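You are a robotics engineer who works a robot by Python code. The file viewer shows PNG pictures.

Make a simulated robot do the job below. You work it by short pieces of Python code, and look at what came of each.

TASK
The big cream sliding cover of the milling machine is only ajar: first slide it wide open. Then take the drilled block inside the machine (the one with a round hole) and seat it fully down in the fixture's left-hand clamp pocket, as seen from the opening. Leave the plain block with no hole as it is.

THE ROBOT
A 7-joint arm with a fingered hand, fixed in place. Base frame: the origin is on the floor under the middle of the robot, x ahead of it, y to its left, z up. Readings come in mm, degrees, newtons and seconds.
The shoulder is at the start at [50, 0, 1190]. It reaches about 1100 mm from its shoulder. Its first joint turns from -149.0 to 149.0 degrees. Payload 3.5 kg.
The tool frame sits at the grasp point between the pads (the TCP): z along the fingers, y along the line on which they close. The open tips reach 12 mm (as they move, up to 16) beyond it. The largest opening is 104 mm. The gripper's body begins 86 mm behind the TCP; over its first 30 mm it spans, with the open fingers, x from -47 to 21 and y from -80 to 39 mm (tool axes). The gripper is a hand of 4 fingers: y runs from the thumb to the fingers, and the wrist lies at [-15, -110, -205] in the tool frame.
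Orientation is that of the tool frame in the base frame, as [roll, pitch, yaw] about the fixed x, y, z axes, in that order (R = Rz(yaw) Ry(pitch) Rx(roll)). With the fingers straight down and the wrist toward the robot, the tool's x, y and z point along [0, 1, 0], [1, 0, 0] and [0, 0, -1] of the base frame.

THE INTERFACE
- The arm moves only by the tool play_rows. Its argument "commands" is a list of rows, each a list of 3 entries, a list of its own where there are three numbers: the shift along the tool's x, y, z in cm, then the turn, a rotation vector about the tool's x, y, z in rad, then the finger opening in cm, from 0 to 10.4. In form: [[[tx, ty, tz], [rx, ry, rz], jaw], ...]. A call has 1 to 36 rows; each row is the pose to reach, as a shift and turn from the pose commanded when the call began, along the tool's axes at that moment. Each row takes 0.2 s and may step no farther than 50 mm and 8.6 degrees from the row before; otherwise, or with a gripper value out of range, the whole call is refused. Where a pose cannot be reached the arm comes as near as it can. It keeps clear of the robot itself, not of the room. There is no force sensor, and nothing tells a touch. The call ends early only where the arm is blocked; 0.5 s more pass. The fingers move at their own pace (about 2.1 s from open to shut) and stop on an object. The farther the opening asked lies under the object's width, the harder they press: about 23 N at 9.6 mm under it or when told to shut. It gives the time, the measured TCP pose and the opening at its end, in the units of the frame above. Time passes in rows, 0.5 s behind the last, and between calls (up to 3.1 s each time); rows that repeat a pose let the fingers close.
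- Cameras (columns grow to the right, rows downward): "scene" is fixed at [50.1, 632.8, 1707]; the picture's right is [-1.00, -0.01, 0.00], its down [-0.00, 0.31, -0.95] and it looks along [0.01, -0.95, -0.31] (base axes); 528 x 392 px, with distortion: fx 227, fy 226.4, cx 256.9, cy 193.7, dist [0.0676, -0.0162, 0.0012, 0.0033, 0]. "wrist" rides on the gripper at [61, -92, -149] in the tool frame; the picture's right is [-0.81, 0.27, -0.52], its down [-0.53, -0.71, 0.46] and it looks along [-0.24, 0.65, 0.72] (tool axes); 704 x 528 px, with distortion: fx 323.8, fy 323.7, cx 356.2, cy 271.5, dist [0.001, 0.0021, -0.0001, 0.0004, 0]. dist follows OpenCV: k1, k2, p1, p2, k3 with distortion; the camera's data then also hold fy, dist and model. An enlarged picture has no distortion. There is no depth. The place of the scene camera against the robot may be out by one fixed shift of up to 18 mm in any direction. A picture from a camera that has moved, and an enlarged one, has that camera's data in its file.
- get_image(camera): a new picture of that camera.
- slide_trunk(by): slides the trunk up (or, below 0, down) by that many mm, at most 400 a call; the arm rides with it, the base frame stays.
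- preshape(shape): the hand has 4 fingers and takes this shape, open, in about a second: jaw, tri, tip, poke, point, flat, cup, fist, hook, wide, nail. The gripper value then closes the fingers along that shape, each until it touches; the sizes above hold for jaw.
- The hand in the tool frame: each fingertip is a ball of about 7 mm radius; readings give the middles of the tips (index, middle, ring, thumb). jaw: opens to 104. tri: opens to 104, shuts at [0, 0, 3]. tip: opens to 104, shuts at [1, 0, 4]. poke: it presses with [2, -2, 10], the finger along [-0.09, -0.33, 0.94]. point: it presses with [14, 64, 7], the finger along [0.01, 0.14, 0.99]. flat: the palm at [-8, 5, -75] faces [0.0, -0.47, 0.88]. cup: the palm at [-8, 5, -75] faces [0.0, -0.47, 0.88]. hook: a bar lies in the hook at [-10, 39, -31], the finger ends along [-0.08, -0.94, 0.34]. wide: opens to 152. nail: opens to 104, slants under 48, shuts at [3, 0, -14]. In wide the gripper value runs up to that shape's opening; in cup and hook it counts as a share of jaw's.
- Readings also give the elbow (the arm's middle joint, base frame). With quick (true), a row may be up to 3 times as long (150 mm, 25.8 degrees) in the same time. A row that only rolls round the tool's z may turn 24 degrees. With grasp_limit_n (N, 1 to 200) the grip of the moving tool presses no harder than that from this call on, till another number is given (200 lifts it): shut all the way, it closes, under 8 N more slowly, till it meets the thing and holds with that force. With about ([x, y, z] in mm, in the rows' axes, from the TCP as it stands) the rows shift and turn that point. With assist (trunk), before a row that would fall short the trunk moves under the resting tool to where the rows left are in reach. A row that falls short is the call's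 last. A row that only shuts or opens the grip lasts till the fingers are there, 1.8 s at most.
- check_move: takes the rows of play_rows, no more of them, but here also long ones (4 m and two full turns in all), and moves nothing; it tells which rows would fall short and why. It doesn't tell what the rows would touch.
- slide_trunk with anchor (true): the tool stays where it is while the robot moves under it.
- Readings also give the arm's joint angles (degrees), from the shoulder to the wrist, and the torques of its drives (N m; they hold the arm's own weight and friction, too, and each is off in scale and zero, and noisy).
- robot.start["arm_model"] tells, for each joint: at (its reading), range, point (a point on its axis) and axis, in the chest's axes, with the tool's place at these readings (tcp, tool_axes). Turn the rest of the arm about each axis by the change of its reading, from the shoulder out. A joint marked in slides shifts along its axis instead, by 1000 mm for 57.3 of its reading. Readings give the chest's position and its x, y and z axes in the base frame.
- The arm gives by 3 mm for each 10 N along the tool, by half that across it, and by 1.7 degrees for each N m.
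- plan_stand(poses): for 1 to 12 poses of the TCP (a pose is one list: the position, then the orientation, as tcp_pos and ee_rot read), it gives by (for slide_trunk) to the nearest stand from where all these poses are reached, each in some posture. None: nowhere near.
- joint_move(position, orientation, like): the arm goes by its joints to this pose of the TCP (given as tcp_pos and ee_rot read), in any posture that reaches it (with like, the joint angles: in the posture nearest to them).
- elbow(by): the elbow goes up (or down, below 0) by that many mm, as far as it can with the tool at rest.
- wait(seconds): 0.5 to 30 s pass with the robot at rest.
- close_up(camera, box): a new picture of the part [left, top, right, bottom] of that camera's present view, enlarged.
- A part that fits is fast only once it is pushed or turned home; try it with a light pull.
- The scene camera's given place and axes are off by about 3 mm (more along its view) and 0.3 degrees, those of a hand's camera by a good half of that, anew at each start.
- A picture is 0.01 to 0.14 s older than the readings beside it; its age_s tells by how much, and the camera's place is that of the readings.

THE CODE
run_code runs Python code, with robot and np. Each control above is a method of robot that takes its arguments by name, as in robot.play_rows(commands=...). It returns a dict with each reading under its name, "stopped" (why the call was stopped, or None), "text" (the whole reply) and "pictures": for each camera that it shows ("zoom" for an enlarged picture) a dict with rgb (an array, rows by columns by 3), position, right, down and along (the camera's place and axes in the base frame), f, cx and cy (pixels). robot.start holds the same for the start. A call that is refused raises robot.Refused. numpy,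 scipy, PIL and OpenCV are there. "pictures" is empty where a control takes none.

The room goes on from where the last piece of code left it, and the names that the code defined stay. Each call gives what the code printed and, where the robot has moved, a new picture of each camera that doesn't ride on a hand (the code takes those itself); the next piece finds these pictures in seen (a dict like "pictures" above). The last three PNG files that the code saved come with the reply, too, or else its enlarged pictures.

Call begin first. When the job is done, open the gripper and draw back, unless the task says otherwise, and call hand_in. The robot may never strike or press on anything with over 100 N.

Request:
begin()

```text
The code runs in /workdir/runs/start0.
time: 0.0
tcp_pos: [589.9, -254.9, 1253.6]
ee_rot: [-179.9, 0.0, 90.0]
grip_width: 103.8
shape: jaw
fingertips: [[6.6, 58.4, 2.8], [-10.5, 59.5, 3.4], [-27.9, 59.6, -0.3], [-0.2, -58.9, 2.0]]
joint angles: [32.1, 117.8, 5.0, 5.0, 18.7, -85.5, -28.2]
joint torques: [-0.84, 14.61, 16.61, 14.24, 0.43, 0.96, -0.12]
elbow: [404.0, -222.4, 1410.5]
trunk travel left (down, up): [-675.0, 35.0]
chest position: [-1.3, -0.3, 1189.4]
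chest axes: [[1.0, 0.0, 0.0005], [0.0, 1.0, 0.0], [-0.0005, 0.0, 1.0]]
at 0 s; pictures: scene
```

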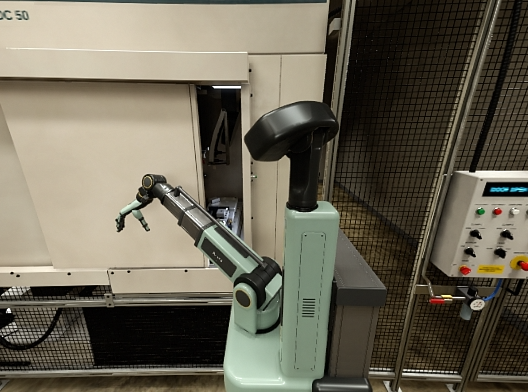

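```python
from PIL import Image
import json
print({k:(v if k not in ('pictures',) else None) for k,v in robot.start.items()})
def save(p,name,scale=1):
    im=Image.fromarray(p['rgb'])
    if scale!=1: im=im.resize((int(im.width*scale),int(im.height*scale)),Image.LANCZOS)
    im.save(name)
r=robot.get_image(camera='wrist'); w=r['pictures']['wrist']; save(w,'w.png'); print({k:v for k,v in w.items() if k!='rgb'})
r=robot.get_image(camera='scene'); s=r['pictures']['scene']; save(s,'s.png',2.5); print({k:v for k,v in s.items() if k!='rgb'})
r=robot.close_up(camera='scene',box=[150,70,290,280]); z=r['pictures']['zoom']; save(z,'z.png'); print({k:v for k,v in z.items() if k!='rgb'}, z['rgb'].shape)
```

```text
{'stopped': None, 'text': 'time: 0.0\ntcp_pos: [589.9, -254.9, 1253.6]\nee_rot: [-179.9, 0.0, 90.0]\ngrip_width: 103.8\nshape: jaw\nfingertips: [[6.6, 58.4, 2.8], [-10.5, 59.5, 3.4], [-27.9, 59.6, -0.3], [-0.2, -58.9, 2.0]]\njoint angles: [32.1, 117.8, 5.0, 5.0, 18.7, -85.5, -28.2]\njoint torques: [-0.84, 14.61, 16.61, 14.24, 0.43, 0.96, -0.12]\nelbow: [404.0, -222.4, 1410.5]\ntrunk travel left (down, up): [-675.0, 35.0]\nchest position: [-1.3, -0.3, 1189.4]\nchest axes: [[1.0, 0.0, 0.0005], [0.0, 1.0, 0.0], [-0.0005, 0.0, 1.0]]', 'time': 0.0, 'tcp_pos': [589.9, -254.9, 1253.6], 'ee_rot': [-179.9, 0.0, 90.0], 'grip_width': 103.8, 'shape': 'jaw', 'fingertips': [[6.6, 58.4, 2.8], [-10.5, 59.5, 3.4], [-27.9, 59.6, -0.3], [-0.2, -58.9, 2.0]], 'joint angles': [32.1, 117.8, 5.0, 5.0, 18.7, -85.5, -28.2], 'joint torques': [-0.84, 14.61, 16.61, 14.24, 0.43, 0.96, -0.12], 'elbow': [404.0, -222.4, 1410.5], 'trunk travel left (down, up)': [-675.0, 35.0], 'chest position': [-1.3, -0.3, 1189.4], 'chest axes': [[1.0, 0.0, 0.0005], [0.0, 1.0, 0.0], [-0.0005, 0.0, 1.0]], 'pictures': None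, 'arm_model': {'at': [32.14, 117.82, 5.02, 5.02, 18.73, -85.52, -28.15], 'range': [[-147.0, 147.0], [38.0, 138.0], [0.0, 14.0], [0.0, 14.0], [-164.0, 164.0], [-115.0, 115.0], [-172.0, 172.0]], 'point': [[50.5, 0.0, -129.4], [50.6, 0.0, 0.6], [326.0, -173.0, 172.1], [406.7, -223.7, 222.3], [406.7, -223.7, 222.3], [481.6, -270.7, 268.9], [520.7, -270.7, 217.0]], 'axis': [[-0.0005, 0.0, -1.0], [-0.5319, -0.8468, 0.0003], [0.7491, -0.4705, 0.4663], [0.7491, -0.4705, 0.4663], [0.7491, -0.4705, 0.4663], [-0.377, -0.8816, -0.2838], [0.6015, 0.0, -0.7989]], 'slides': [False, False, True, True, False, False, False], 'tcp': [592.0, -255.7, 63.7], 'tool_axes': [[0.0001, 1.0, 0.0], [1.0, -0.0001, -0.0004], [-0.0004, 0.0, -1.0]]}}
{'position': array([ 499.2, -194. , 1400.9]), 'right': array([ 0.2755, -0.8107,  0.5165]), 'down': array([-0.7135, -0.5326, -0.4553]), 'along': array([ 0.6442, -0.2431, -0.7251]), 'f': 323.8, 'cx': 356.2, 'cy': 271.5, 'fy': 323.7, 'dist': array([ 0.001 ,  0.0021, -0.0001,  0.0004,  0.    ]), 'model': 'radial', 'age_s': 0.028}
{'position': array([  50.1,  632.8, 1707. ]), 'right': array([-1.    , -0.0068,  0.    ]), 'down': array([-0.0021,  0.306 , -0.952 ]), 'along': array([ 0.0065, -0.952 , -0.306 ]), 'f': 227.0, 'cx': 256.9, 'cy': 193.7, 'fy': 226.4, 'dist': array([ 0.0676, -0.0162,  0.0012,  0.0033,  0.    ]), 'model': 'radial', 'age_s': 0.077}
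{'position': array([  50.1,  632.8, 1707. ]), 'right': array([-1.    , -0.0068,  0.    ]), 'down': array([-0.0021,  0.306 , -0.952 ]), 'along': array([ 0.0065, -0.952 , -0.306 ]), 'f': 429.4, 'cx': 332.9, 'cy': 230.7, 'age_s': 0.077} (393, 528, 3)
at 0 s; pictures: w.png, s.png, z.png
```

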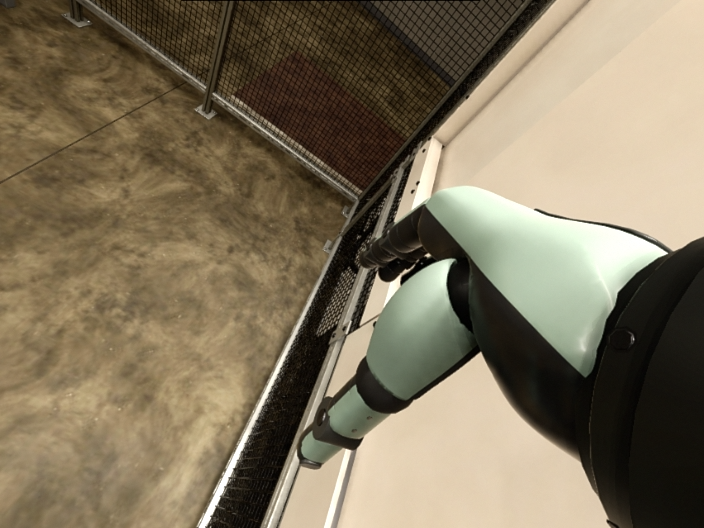

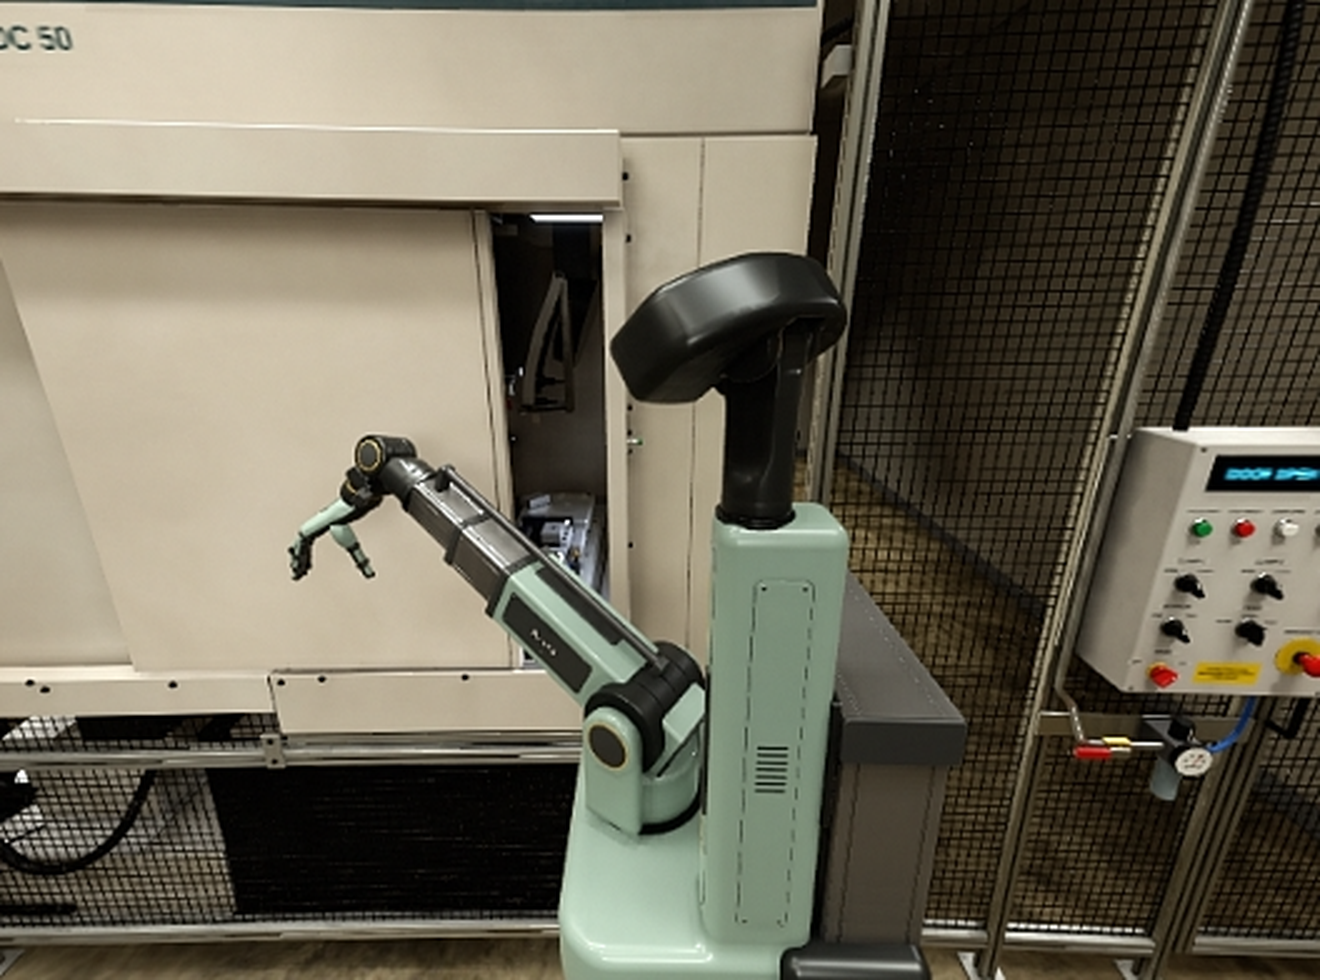

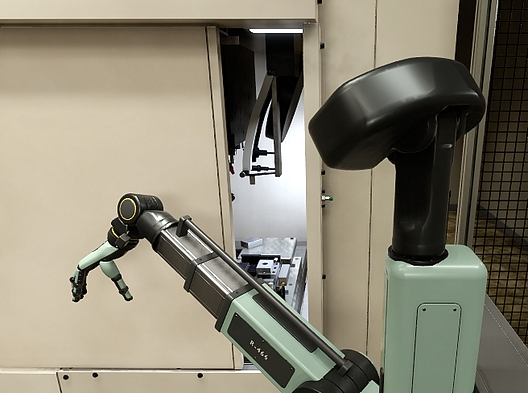

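```python
def zoom(cam,box,name,scale=1):
    r=robot.close_up(camera=cam,box=box); z=r['pictures']['zoom']; save(z,name,scale); return z
z1=zoom('scene',[180,180,270,280],'z1.png',2)
z2=zoom('scene',[170,70,280,180],'z2.png',2)
z3=zoom('scene',[0,40,280,320],'z3.png',2)
```

```text
at 0 s; pictures: z1.png, z2.png, z3.png
```

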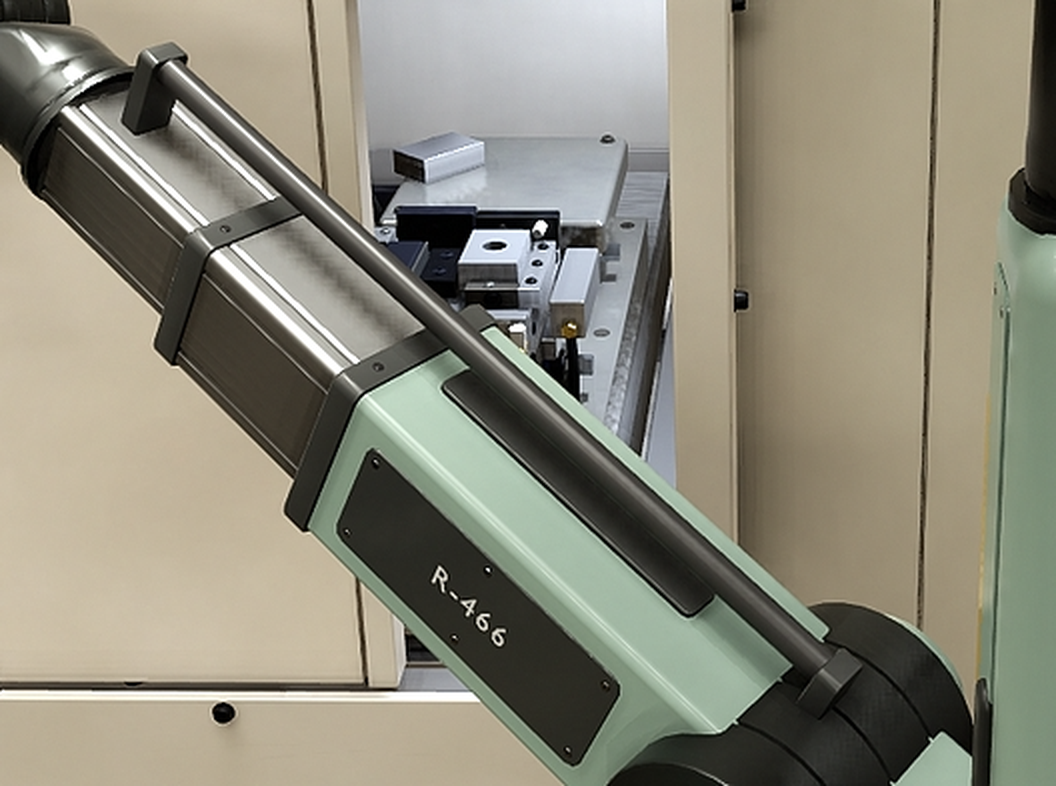

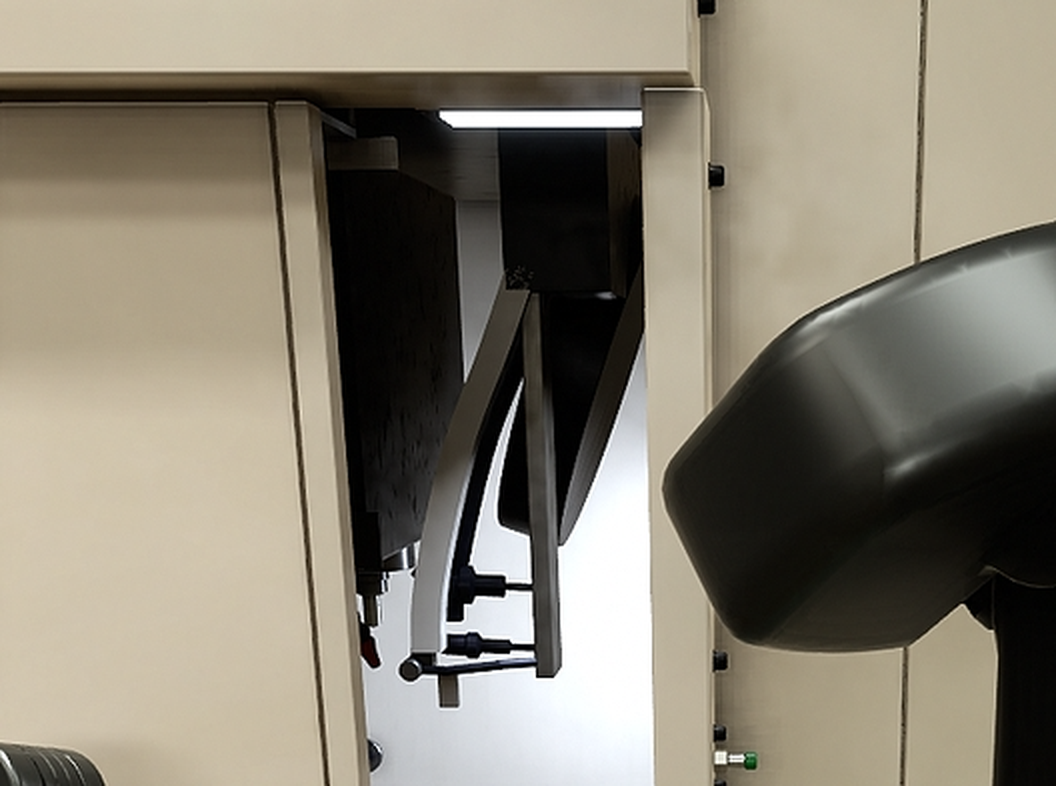

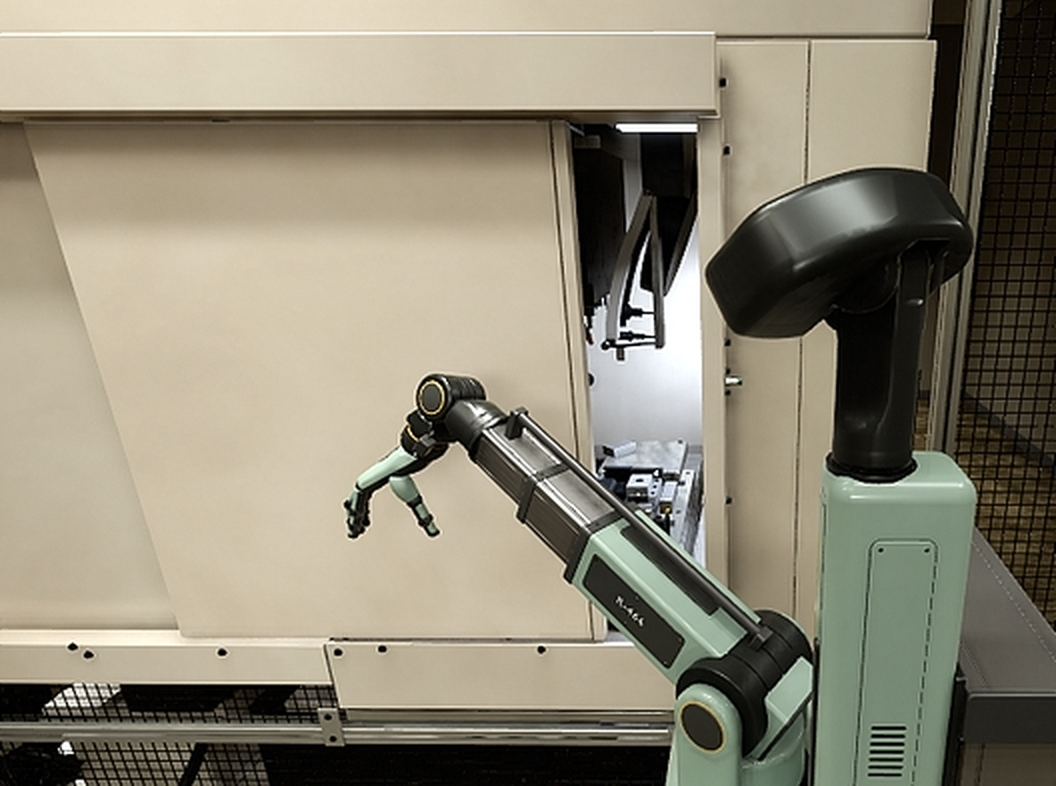

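```python
from scipy.spatial.transform import Rotation as Rot, Slerp
from scipy.optimize import least_squares
import cv2
np.set_printoptions(precision=1,suppress=True,linewidth=160)
AM=robot.start['arm_model']
ST=dict(robot.start)
def upd(r):
    global ST
    if 'tcp_pos' in r: ST=r
    return r
def Rof(e): return Rot.from_euler('xyz',e,degrees=True).as_matrix()
def Eof(R): return Rot.from_matrix(R).as_euler('xyz',degrees=True)
def pose(): return np.array(ST['tcp_pos'],float),Rof(ST['ee_rot'])
def chest(): return np.array(ST['chest position'],float)
def fk(q,ch=None,allp=False):
    if ch is None: ch=chest()
    T=np.eye(4); pts=[]
    for i in range(7):
        d=np.radians(q[i]-AM['at'][i]); a=np.array(AM['axis'][i],float); a/=np.linalg.norm(a); p=np.array(AM['point'][i],float)
        M=np.eye(4)
        if AM['slides'][i]: M[:3,3]=a*d*1000
        else:
            R=Rot.from_rotvec(a*d).as_matrix(); M[:3,:3]=R; M[:3,3]=p-R@p
        T=T@M
        pts.append(T[:3,:3]@p+T[:3,3]+ch)
    R0=np.array(AM['tool_axes'],float).T
    u,_,vt=np.linalg.svd(R0); R0=u@vt
    P=T[:3,:3]@np.array(AM['tcp'])+T[:3,3]+ch; R=T[:3,:3]@R0
    return (P,R,pts) if allp else (P,R)
RG=np.array(AM['range'])
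def ik(P,R,q0=None,ch=None):
    if q0 is None: q0=ST['joint angles']
    x0=np.array([q0[0],q0[1],(q0[2]+q0[3])/2,q0[4],q0[5],q0[6]],float)
    ex=lambda x:[x[0],x[1],x[2],x[2],x[3],x[4],x[5]]
    def f(x):
        p,r=fk(ex(x),ch)
        return np.r_[p-P,200*Rot.from_matrix(r.T@R).as_rotvec()]
    s=least_squares(f,x0)
    q=np.array(ex(s.x)); ok=np.all(q>=RG[:,0])&np.all(q<=RG[:,1])&(s.cost<1)
    return q,bool(ok)
def ray(p,u,v):
    K=np.array([[p['f'],0,p['cx']],[0,p.get('fy',p['f']),p['cy']],[0,0,1]])
    d=np.array(p.get('dist',np.zeros(5)),float)
    n=cv2.undistortPoints(np.array([[[u,v]]],float),K,d)[0,0]
    r=n[0]*np.array(p['right'])+n[1]*np.array(p['down'])+np.array(p['along'])
    return np.array(p['position'],float),r/np.linalg.norm(r)
def proj(p,X):
    X=np.atleast_2d(np.array(X,float))-np.array(p['position'])
    c=np.stack([X@np.array(p['right']),X@np.array(p['down']),X@np.array(p['along'])],1)
    K=np.array([[p['f'],0,p['cx']],[0,p.get('fy',p['f']),p['cy']],[0,0,1]])
    return cv2.projectPoints(c,np.zeros(3),np.zeros(3),K,np.array(p.get('dist',np.zeros(5)),float))[0][:,0]
def tri(obs):
    A=np.zeros((3,3));b=np.zeros(3);rs=[]
    for p,u,v in obs:
        o,d=ray(p,u,v); M=np.eye(3)-np.outer(d,d); A+=M; b+=M@o; rs.append((o,M))
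    X=np.linalg.solve(A,b)
    return X,np.array([np.linalg.norm(M@(X-o)) for o,M in rs])
def onplane(p,u,v,ax,val):
    o,d=ray(p,u,v); return o+d*(val-o[ax])/d[ax]
print(fk(ST['joint angles'],allp=True))
# door lower edge etc. for several plane guesses
for y in (-400,-450,-500,-550):
    print(y,[onplane(z3,u/2,v/2,1,y) for u,v in [(568,122),(605,640),(698,120),(24,124),(180,636)]])
# wrist: door bottom line/ sill
for u,v in [(443,143),(330,525),(352,452),(373,320)]:
    print(ray(w,u,v))
```

```text
(array([ 590.4, -255.5, 1252.6]), array([[-0.,  1., -0.],
       [ 1.,  0., -0.],
       [-0., -0., -1.]]), [array([  49.2,   -0.3, 1060. ]), array([  49.3,   -0.3, 1190. ]), array([ 324.6, -173. , 1361.2]), array([ 405.1, -223.5, 1411.2]), array([ 405.1, -223.5, 1411.2]), array([ 480. , -270.4, 1457.8]), array([ 519.1, -270.4, 1405.9])])
-400 [array([ 310.1, -400. , 1844.2]), array([ 313.3, -400. ,  964. ]), array([ 121.4, -400. , 1846.7]), array([1105.4, -400. , 1842.3]), array([1109. , -400. ,  968.9])]
-450 [array([ 322.7, -450. , 1850.9]), array([ 326.1, -450. ,  928. ]), array([ 124.9, -450. , 1853.5]), array([1156.5, -450. , 1848.8]), array([1160.2, -450. ,  933.1])]
-500 [array([ 335.3, -500. , 1857.5]), array([ 338.8, -500. ,  892. ]), array([ 128.3, -500. , 1860.2]), array([1207.6, -500. , 1855.4]), array([1211.5, -500. ,  897.4])]
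-550 [array([ 347.8, -550. , 1864.2]), array([ 351.6, -550. ,  856.1]), array([ 131.8, -550. , 1867. ]), array([1258.6, -550. , 1861.9]), array([1262.8, -550. ,  861.7])]
(array([ 499.2, -194. , 1400.9]), array([ 0.9, -0.2, -0.4]))
(array([ 499.2, -194. , 1400.9]), array([ 0.1, -0.5, -0.9]))
(array([ 499.2, -194. , 1400.9]), array([ 0.2, -0.5, -0.9]))
(array([ 499.2, -194. , 1400.9]), array([ 0.5, -0.4, -0.8]))
at 0 s; pictures: none, as the robot has not moved
```

```python
wz1=zoom('wrist',[280,270,420,400],'z1.png',1.4)
wz2=zoom('wrist',[350,100,490,230],'z2.png',1.4)
sz=zoom('scene',[0,250,130,320],'z3.png',2)
print(wz1['rgb'].shape,wz2['rgb'].shape,sz['rgb'].shape)
```

```text
(525, 704, 3) (525, 704, 3) (393, 528, 3)
at 0 s; pictures: z1.png, z2.png, z3.png
```

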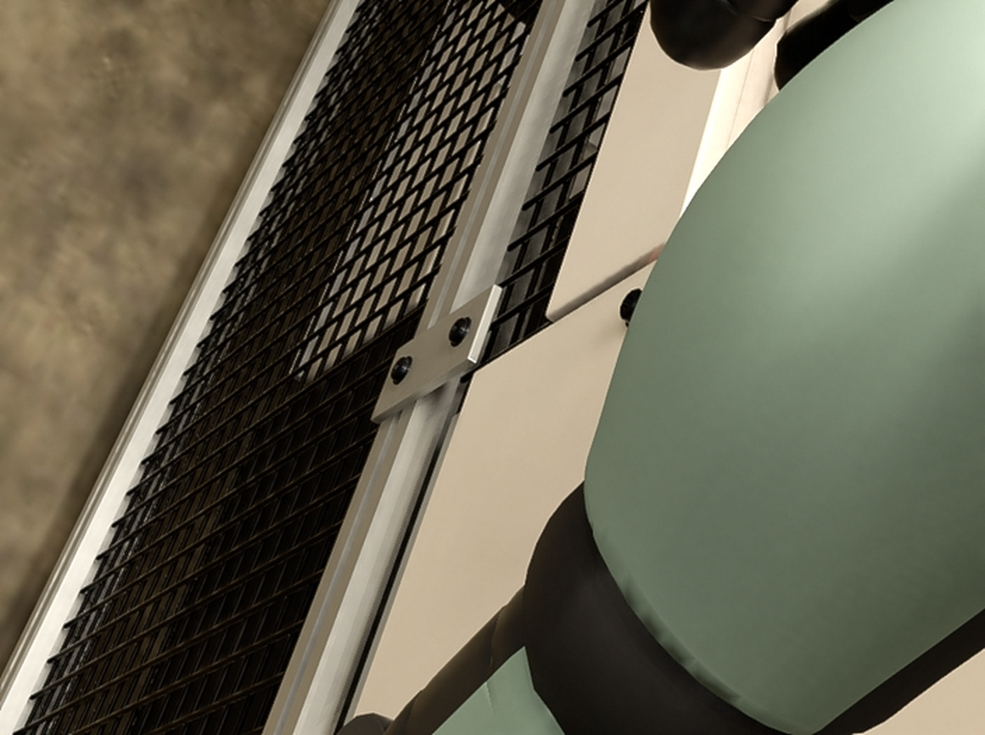

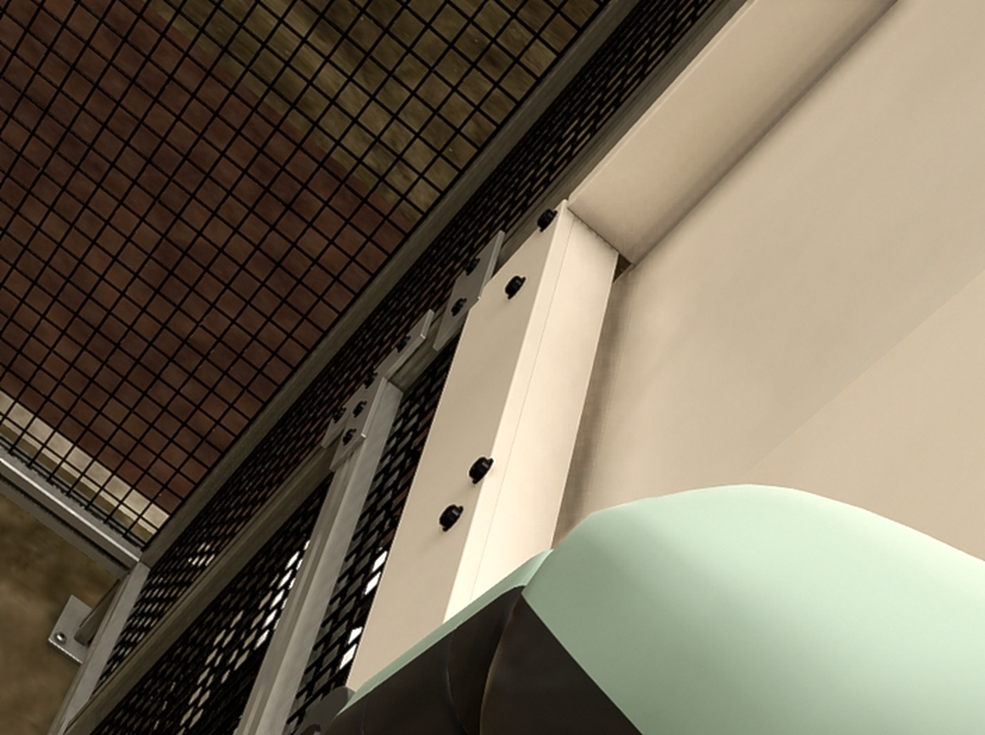

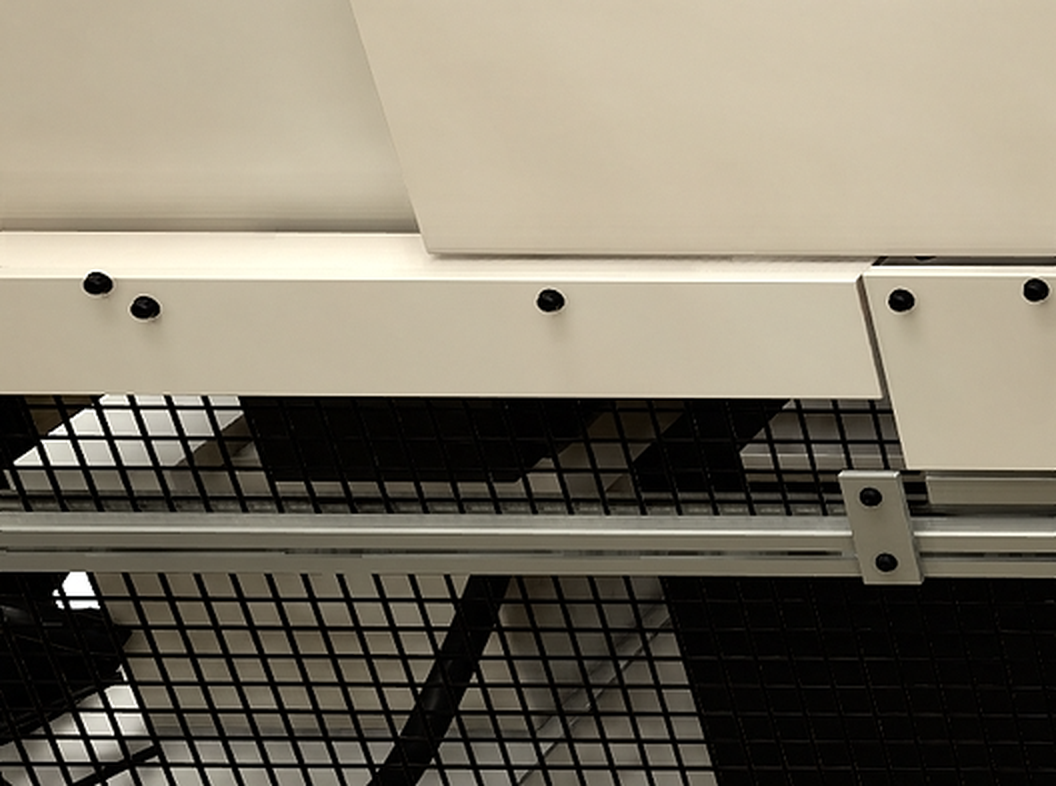

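```python
k=1.4
print(tri([(wz1,460/k,331/k),(sz,870/2,497/2)]))
print(tri([(wz1,402/k,369/k),(sz,885/2,562/2)]))
print(tri([(wz1,549/k,321/k),(sz,881/2,399/2)]))
print(tri([(wz1,632/k,305/k),(sz,901/2,300/2)]))
print(tri([(wz2,481/k,469/k),(sz,97/2,284/2)]))
print(tri([(wz2,451/k,517/k),(sz,145/2,308/2)]))
print(onplane(wz2,567/k,202/k,1,-400),onplane(wz2,620/k,255/k,2,950))
```

```text
(array([ 896.4, -435. ,  754.4]), array([1.1, 1.1]))
(array([ 897.1, -435.1,  700.4]), array([1.2, 1.2]))
(array([ 877.2, -441.1,  827.8]), array([0.1, 0.1]))
(array([ 844.6, -433.3,  910.9]), array([1., 1.]))
(array([1366.1, -438.9,  914.4]), array([1.7, 1.7]))
(array([1339.9, -438.5,  896.7]), array([1.7, 1.7]))
[1477.5 -400.  1001.6] [1594.7 -470.4  950. ]
at 0 s; pictures: none, as the robot has not moved
```

```python
CMD=[np.array([590.,-255.,1253.6]),Rof([-180,0,90])]
JAW=[10.4]
def sync():
    CMD[0],CMD[1]=pose()
def path_rows(wps,step=35,astep=6.5,jaw=None):
    # wps: list of (P,R[,jaw]) ; returns absolute poses
    out=[]; P0,R0=CMD[0].copy(),CMD[1].copy(); j=JAW[0] if jaw is None else jaw
    for wp in wps:
        P1=np.array(wp[0],float); R1=R0 if wp[1] is None else wp[1]
        if len(wp)>2: j=wp[2]
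        rv=Rot.from_matrix(R0.T@R1).as_rotvec()
        n=max(1,int(np.ceil(max(np.linalg.norm(P1-P0)/step,np.degrees(np.linalg.norm(rv))/astep))))
        for i in range(1,n+1):
            out.append((P0+(P1-P0)*i/n,R0@Rot.from_rotvec(rv*i/n).as_matrix(),j))
        P0,R0=P1,R1
    return out
def rel(poses):
    P0,R0=CMD
    return [[(R0.T@(P-P0)/10).tolist(),Rot.from_matrix(R0.T@R).as_rotvec().tolist(),float(j)] for P,R,j in poses]
def brief():
    P,R=pose()
    print('t',ST['time'],'tcp',P,'err',P-CMD[0],'rerr',np.degrees(Rot.from_matrix(R@CMD[1].T).as_rotvec()),'grip',ST['grip_width'],'q',ST['joint angles'],'tau',ST['joint torques'],'chestz',ST['chest position'][2],'stopped',ST['stopped'])
def run(poses,verbose=True,**kw):
    for i in range(0,len(poses),36):
        ch=poses[i:i+36]
        r=upd(robot.play_rows(commands=rel(ch),**kw))
        JAW[0]=ch[-1][2]
        if r['stopped']:
            print('STOPPED',r['text']); sync(); return r
        CMD[0],CMD[1]=ch[-1][0].copy(),ch[-1][1].copy()
    if verbose: brief()
    return r
def go(P,R=None,jaw=None,step=35,astep=6.5,**kw):
    return run(path_rows([(P,R)],step,astep,jaw),**kw)
def sim(poses,every=1):
    q=ST['joint angles']
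    for i,(P,R,j) in enumerate(poses):
        q,ok=ik(P,R,q)
        if i%every==0 or i==len(poses)-1 or not ok: print(i,P,q,ok,'wrist',P+R@WR)
WR=np.array([-15,-110,-205.])
CAMP=np.array([61,-92,-149.]); P_,R_=pose()
CAMR=R_.T@np.array([w['right'],w['down'],w['along']]).T
CAMP=R_.T@(w['position']-P_)
print(CAMP,CAMR*100)
def wpic(name=None,scale=1.4):
    p=robot.get_image(camera='wrist')['pictures']['wrist']
    if name: save(p,name,scale)
    return p
def frame(z,y):
    z=np.array(z,float); z/=np.linalg.norm(z); y=np.array(y,float); y=y-z*(y@z); y/=np.linalg.norm(y)
    return np.array([np.cross(y,z),y,z]).T
# hand frame: h = hand axis, n = toward back of hand
HT=frame([0,0.6,0.8],[0,0.8,-0.6])
def Rhand(h,n): return frame(h,n)@HT.T
R1=Rhand([-0.25,-0.9,-0.35],[0,0,1]); W=np.array([430,-60,1400.]); P1=W-R1@WR
print(P1,Eof(R1),'cam',P1+R1@CAMP,R1@CAMR)
ps=path_rows([(P1,R1)]); sim(ps)
```

```text
[  60.9  -91.  -147.1] [[-81.1 -53.3 -24.3]
 [ 27.5 -71.3  64.5]
 [-51.7  45.7  72.4]]
[ 390.1 -259.7 1286.5] [147.4   0.  -15.5] cam [ 490.5 -125.8 1361.5] [[-0.8 -0.4 -0.5]
 [ 0.3  0.5 -0.8]
 [ 0.6 -0.8 -0.3]]
0 [ 578.2 -255.3 1255.5] [ 31.4 119.    4.4   4.4  14.3 -83.1 -23. ] True wrist [ 462.9 -252.2 1458.1]
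1 [ 566.5 -255.6 1257.5] [ 30.4 120.1   3.8   3.8   9.4 -81.  -17.6] True wrist [ 447.7 -234.  1456.9]
2 [ 554.7 -255.8 1259.4] [ 29.2 121.1   3.3   3.3   4.  -79.2 -11.9] True wrist [ 434.6 -215.6 1455.1]
3 [ 543.  -256.1 1261.3] [ 27.8 121.9   2.8   2.8  -1.9 -78.   -6. ] True wrist [ 423.5 -197.3 1452.7]
4 [ 531.2 -256.4 1263.3] [ 26.1 122.6   2.4   2.4  -8.1 -77.2   0.3] True wrist [ 414.5 -179.4 1449.8]
5 [ 519.4 -256.7 1265.2] [ 24.3 123.2   2.    2.  -14.6 -77.    6.6] True wrist [ 407.4 -162.  1446.4]
6 [ 507.7 -256.9 1267.2] [ 22.3 123.6   1.6   1.6 -21.4 -77.4  13. ] True wrist [ 402.4 -145.3 1442.7]
7 [ 495.9 -257.2 1269.1] [ 20.3 123.7   1.4   1.4 -28.1 -78.4  19.4] True wrist [ 399.1 -129.7 1438.6]
8 [ 484.2 -257.5 1271. ] [ 18.2 123.7   1.2   1.2 -34.8 -80.   25.6] True wrist [ 397.7 -115.2 1434.2]
9 [ 472.4 -257.8 1273. ] [ 16.2 123.5   1.    1.  -41.3 -82.1  31.6] True wrist [ 397.8 -102.1 1429.7]
10 [ 460.6 -258.  1274.9] [ 14.4 123.1   0.9   0.9 -47.4 -84.6  37.4] True wrist [ 399.5  -90.5 1425.1]
11 [ 448.9 -258.3 1276.8] [ 12.8 122.5   0.8   0.8 -53.1 -87.5  42.8] True wrist [ 402.4  -80.6 1420.5]
12 [ 437.1 -258.6 1278.8] [ 11.4 121.8   0.8   0.8 -58.3 -90.7  47.8] True wrist [ 406.5  -72.6 1415.9]
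13 [ 425.4 -258.9 1280.7] [ 10.3 121.1   0.8   0.8 -63.1 -94.2  52.5] True wrist [ 411.5  -66.4 1411.5]
14 [ 413.6 -259.1 1282.6] [  9.5 120.2   0.9   0.9 -67.4 -97.8  56.9] True wrist [ 417.3  -62.2 1407.3]
15 [ 401.9 -259.4 1284.6] [   9.   119.4    1.     1.   -71.3 -101.5   60.9] True wrist [ 423.5  -60.1 1403.5]
16 [ 390.1 -259.7 1286.5] [   8.8  118.6    1.1    1.1  -74.7 -105.2   64.7] True wrist [ 430.  -60. 1400.]
at 0 s; pictures: none, as the robot has not moved
```

```python
run(ps)
w1=wpic('w.png')
```

```text
t 4.2 tcp [ 390.9 -261.  1285.9] err [ 0.8 -1.3 -0.6] rerr [ 0.2  0.1 -0.2] grip 103.8 q [9.1, 118.5, 1.1, 1.1, -74.6, -105.2, 64.7] tau [-1.22, 9.61, 16.75, 14.56, -0.95, 0.76, -0.14] chestz 1189.4 stopped None
at 4 s; pictures: scene, w.png
```

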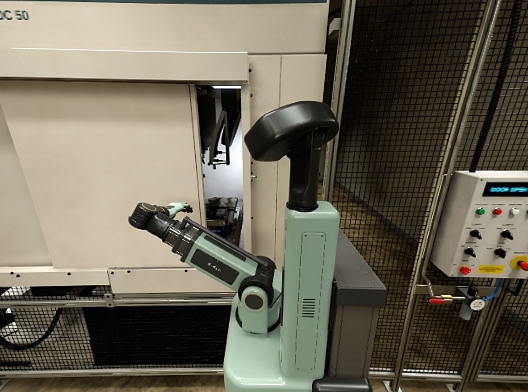

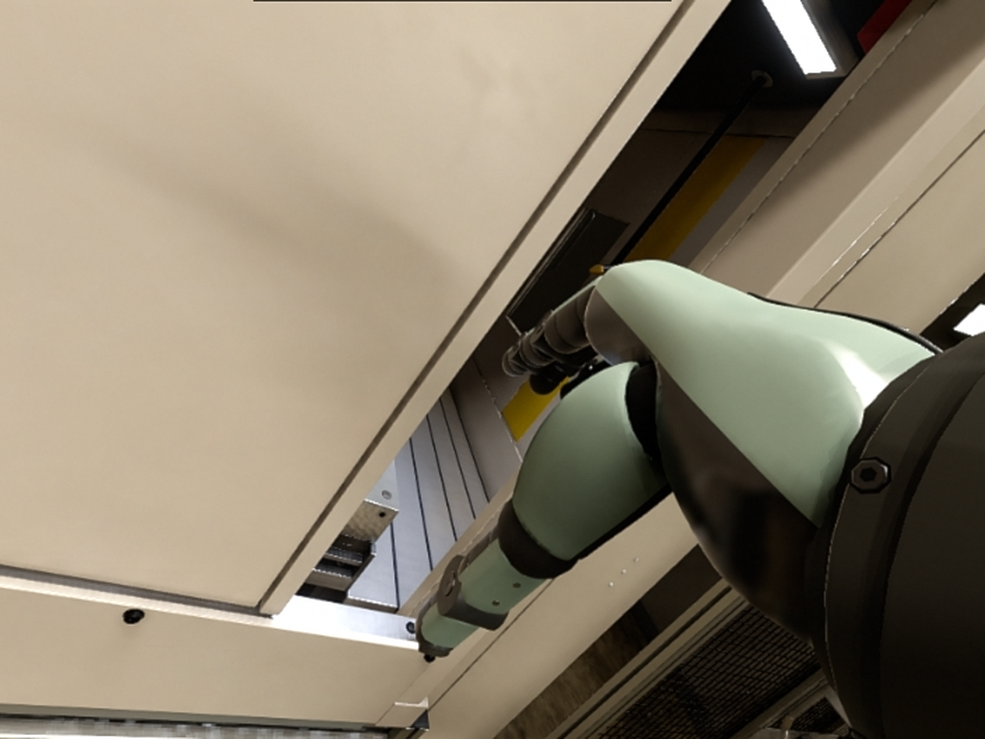

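```python
wz1=zoom('wrist',[150,370,330,505],'z1.png',1.4)
sz=zoom('scene',[190,180,260,232],'z2.png',2)
```

```text
at 4 s; pictures: z1.png, z2.png
```

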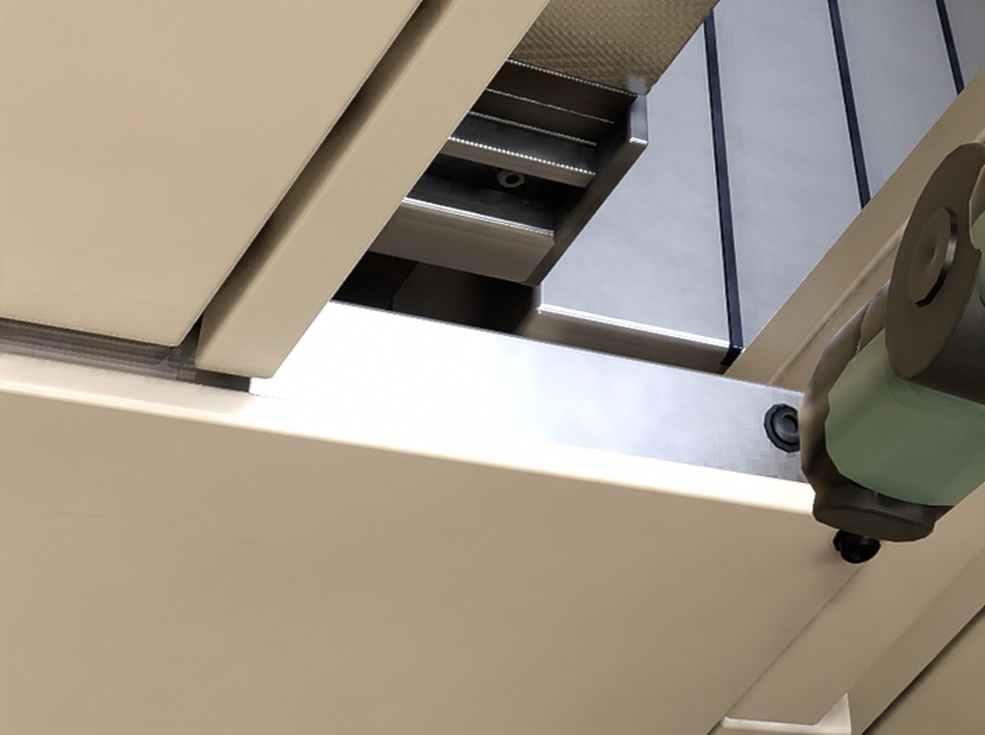

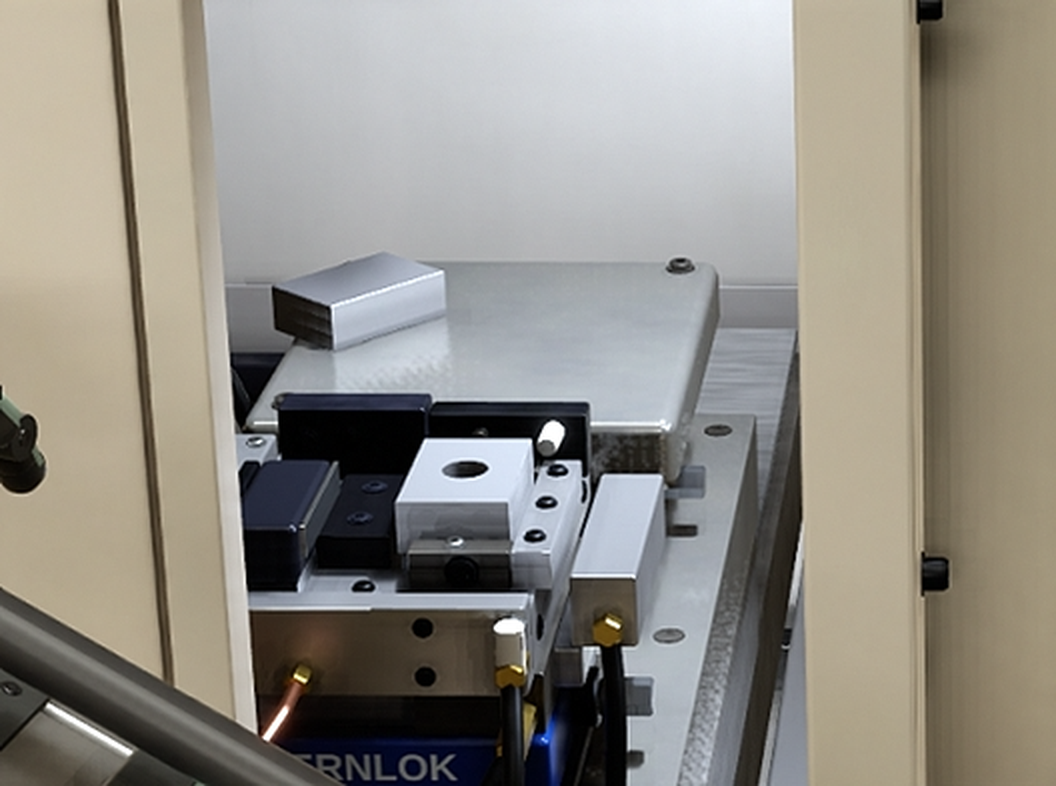

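```python
k=1.4
print(tri([(wz1,272/k,378/k),(z1,398/2,688/2)]))
print(tri([(wz1,196/k,366/k),(z1,366/2,688/2)]))
print('bolt',tri([(w1,134/k,616/k),(z1,222/2,713/2)]))
for y in (-455,-465):
    print(y,[onplane(w1,u/k,v/k,1,y) for u,v in [(728,2),(500,310),(275,614)]])
print([onplane(z1,u/2,v/2,1,-460) for u,v in [(345,0),(398,688),(668,0),(676,470),(735,200)]])
o,d=ray(z1,360/2,2); print([onplane(z1,360/2,2/2,1,y) for y in (-480,-500,-520,-540)], [onplane(z1,405/2,660/2,1,y) for y in (-480,-500,-520,-540)])
```

```text
(array([ 333.4, -464. ,  913.2]), array([3.8, 3.8]))
(array([ 355. , -460.6,  916.5]), array([3., 3.]))
bolt (array([ 455.9, -446.1,  905.4]), array([3.6, 3.6]))
-455 [array([ 336.8, -455. , 1561.2]), array([ 339.4, -455. , 1308.9]), array([ 343.3, -455. ,  920.6])]
-465 [array([ 332.1, -465. , 1567.2]), array([ 334.7, -465. , 1307.4]), array([ 338.7, -465. ,  907.3])]
[array([ 330.2, -460. , 1426.8]), array([ 329.8, -460. ,  920.1]), array([ 127.1, -460. , 1427.2]), array([ 127.9, -460. , 1095.9]), array([  86. , -460. , 1293.2])]
[array([ 325.8, -480. , 1420.4]), array([ 330.7, -500. , 1415.3]), array([ 335.7, -520. , 1410.1]), array([ 340.7, -540. , 1404.9])] [array([ 328.3, -480. ,  929.5]), array([ 333.3, -500. ,  915.5]), array([ 338.3, -520. ,  901.6]), array([ 343.3, -540. ,  887.6])]
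at 4 s; pictures: none, as the robot has not moved
```

```python
r=upd(robot.preshape(shape='fist')); print(r['text'])
wpic('w.png')
zoom('scene',[120,185,210,252],'z2.png',2)
```

```text
time: 5.8
tcp_pos: [391.0, -260.5, 1285.7]
ee_rot: [147.4, -0.1, -15.7]
grip_width: 0.0
shape: fist
fingertips: [[5.9, -6.0, -56.1], [-10.0, -8.1, -52.0], [-25.0, -11.2, -57.5], [21.4, 22.2, -20.1]]
joint angles: [9.0, 118.4, 1.1, 1.1, -74.7, -105.1, 64.8]
joint torques: [-0.48, 10.34, 16.64, 13.76, -0.93, 0.85, -0.09]
elbow: [345.6, -45.5, 1351.0]
trunk travel left (down, up): [-675.0, 35.0]
chest position: [-1.4, 0.0, 1189.4]
chest axes: [[1.0, 0.0, 0.0006], [0.0, 1.0, -0.0003], [-0.0006, 0.0003, 1.0]]
at 6 s; pictures: scene, w.png, z2.png
```

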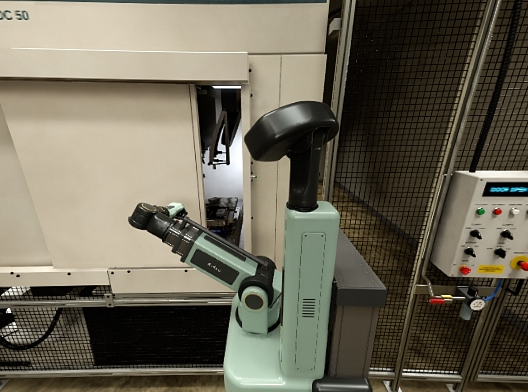

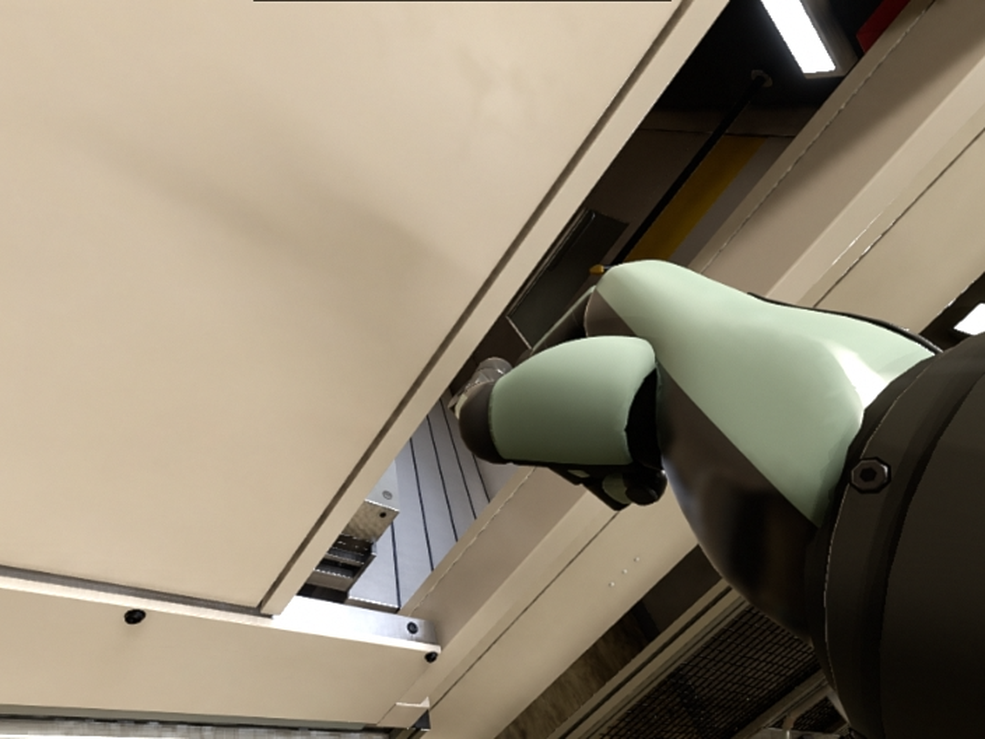

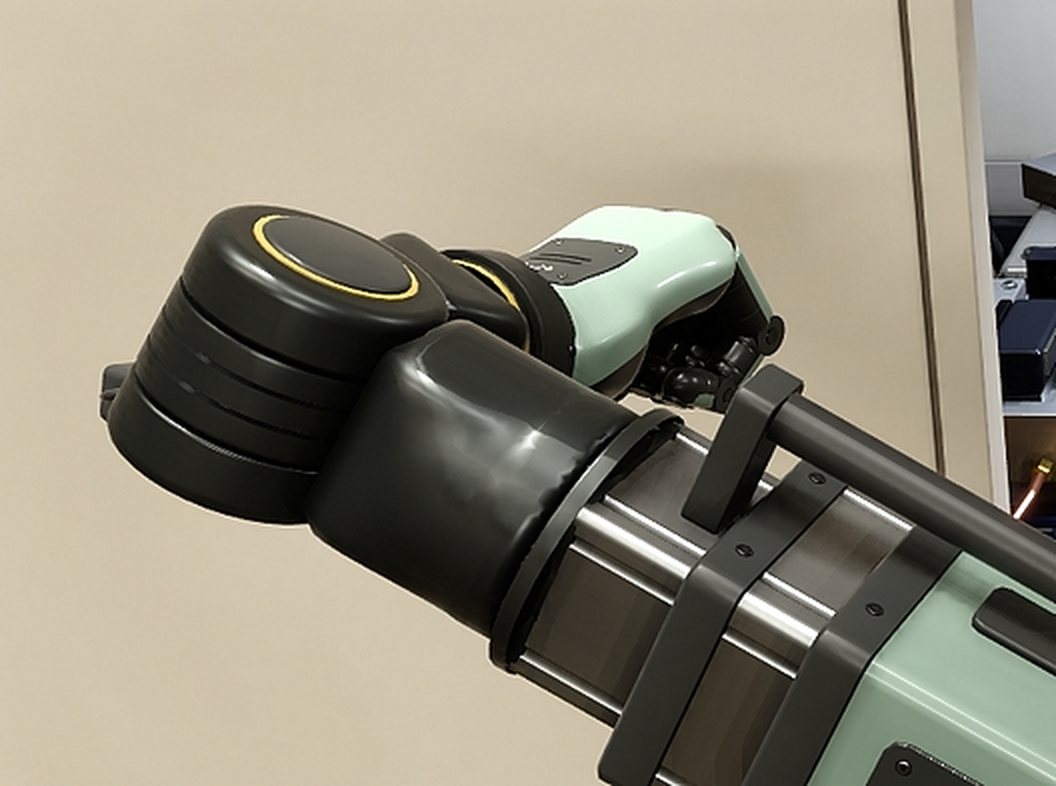

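```python
def Rz(a): return Rot.from_euler('z',a,degrees=True).as_matrix()
Rp=frame([0,-1,0],[1,0,0])
Ra=Rz(-37)@Rp
FC=np.array([-10,5,-45.])  # fist centre
Wa=np.array([260,-215,1480.]); Pa=Wa-Ra@WR
print('fist centre',Pa+Ra@FC)
Wm=np.array([380,-150,1440.]); Rm=Rhand([-0.1,-0.97,-0.15],[1,0,1]); 
ps=path_rows([(Wm-Rm@WR,Rm),(Pa,Ra)],jaw=0); sim(ps,2)
print(robot.check_move(commands=rel(ps))['text'])
```

```text
fist centre [ 255.6 -412.  1475. ]
0 [ 384.2 -273.4 1297. ] [  10.6  119.3    1.1    1.1  -75.5 -102.5   57.3] True wrist [ 426.1  -71.2 1405.2]
2 [ 372.4 -300.8 1317.9] [ 14.2 120.7   1.2   1.2 -76.3 -96.6  42.8] True wrist [ 416.3  -93.5 1415. ]
4 [ 360.5 -328.2 1338.8] [ 18.  122.2   1.2   1.2 -75.7 -90.2  28.5] True wrist [ 403.7 -115.8 1424.7]
6 [ 348.7 -355.6 1359.8] [ 22.1 123.8   1.2   1.2 -73.7 -83.4  14.2] True wrist [ 388.5 -138.5 1434.7]
8 [ 328.  -378.8 1382.1] [ 26.3 125.7   1.1   1.1 -71.5 -77.8  -0.2] True wrist [ 367.4 -157.8 1445.2]
10 [ 298.4 -397.7 1405.8] [ 30.8 128.1   0.9   0.9 -69.1 -72.8 -14.6] True wrist [ 340.3 -173.7 1455.1]
12 [ 268.8 -416.6 1429.5] [ 36.  130.5   0.7   0.7 -65.1 -67.4 -29.6] True wrist [ 310.3 -189.9 1464.8]
14 [ 239.3 -435.5 1453.2] [ 42.1 132.8   0.5   0.5 -58.8 -61.8 -45.5] True wrist [ 277.4 -206.5 1474.7]
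15 [ 224.5 -444.9 1465. ] [ 45.6 134.    0.5   0.5 -54.7 -59.1 -54. ] True wrist [ 260. -215. 1480.]
every row is in reach
fingertips at the last pose, as now bent (base frame): [[255.0, -397.0, 1460.0], [251.0, -399.0, 1474.0], [251.0, -393.0, 1490.0], [255.0, -443.0, 1445.0]]
at 6 s; pictures: scene
```

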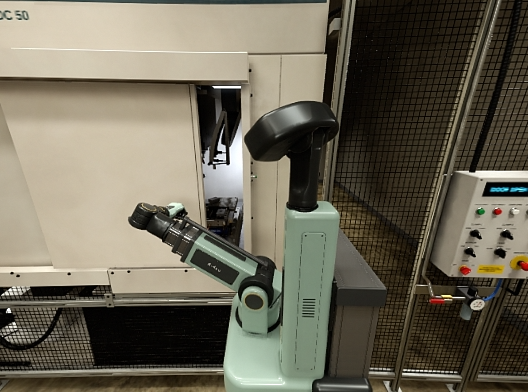

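```python
run(ps)
w2=wpic('w.png')
sz=zoom('scene',[150,110,270,200],'z2.png',2)
```

```text
t 10.1 tcp [ 224.  -445.1 1465. ] err [-0.5 -0.2  0. ] rerr [-0.2  0.  -0. ] grip 0.0 q [45.5, 133.7, 0.5, 0.5, -55.2, -58.9, -53.7] tau [-1.41, 8.5, 25.54, 20.26, -0.72, 1.17, -0.04] chestz 1189.4 stopped None
at 10 s; pictures: scene, w.png, z2.png
```

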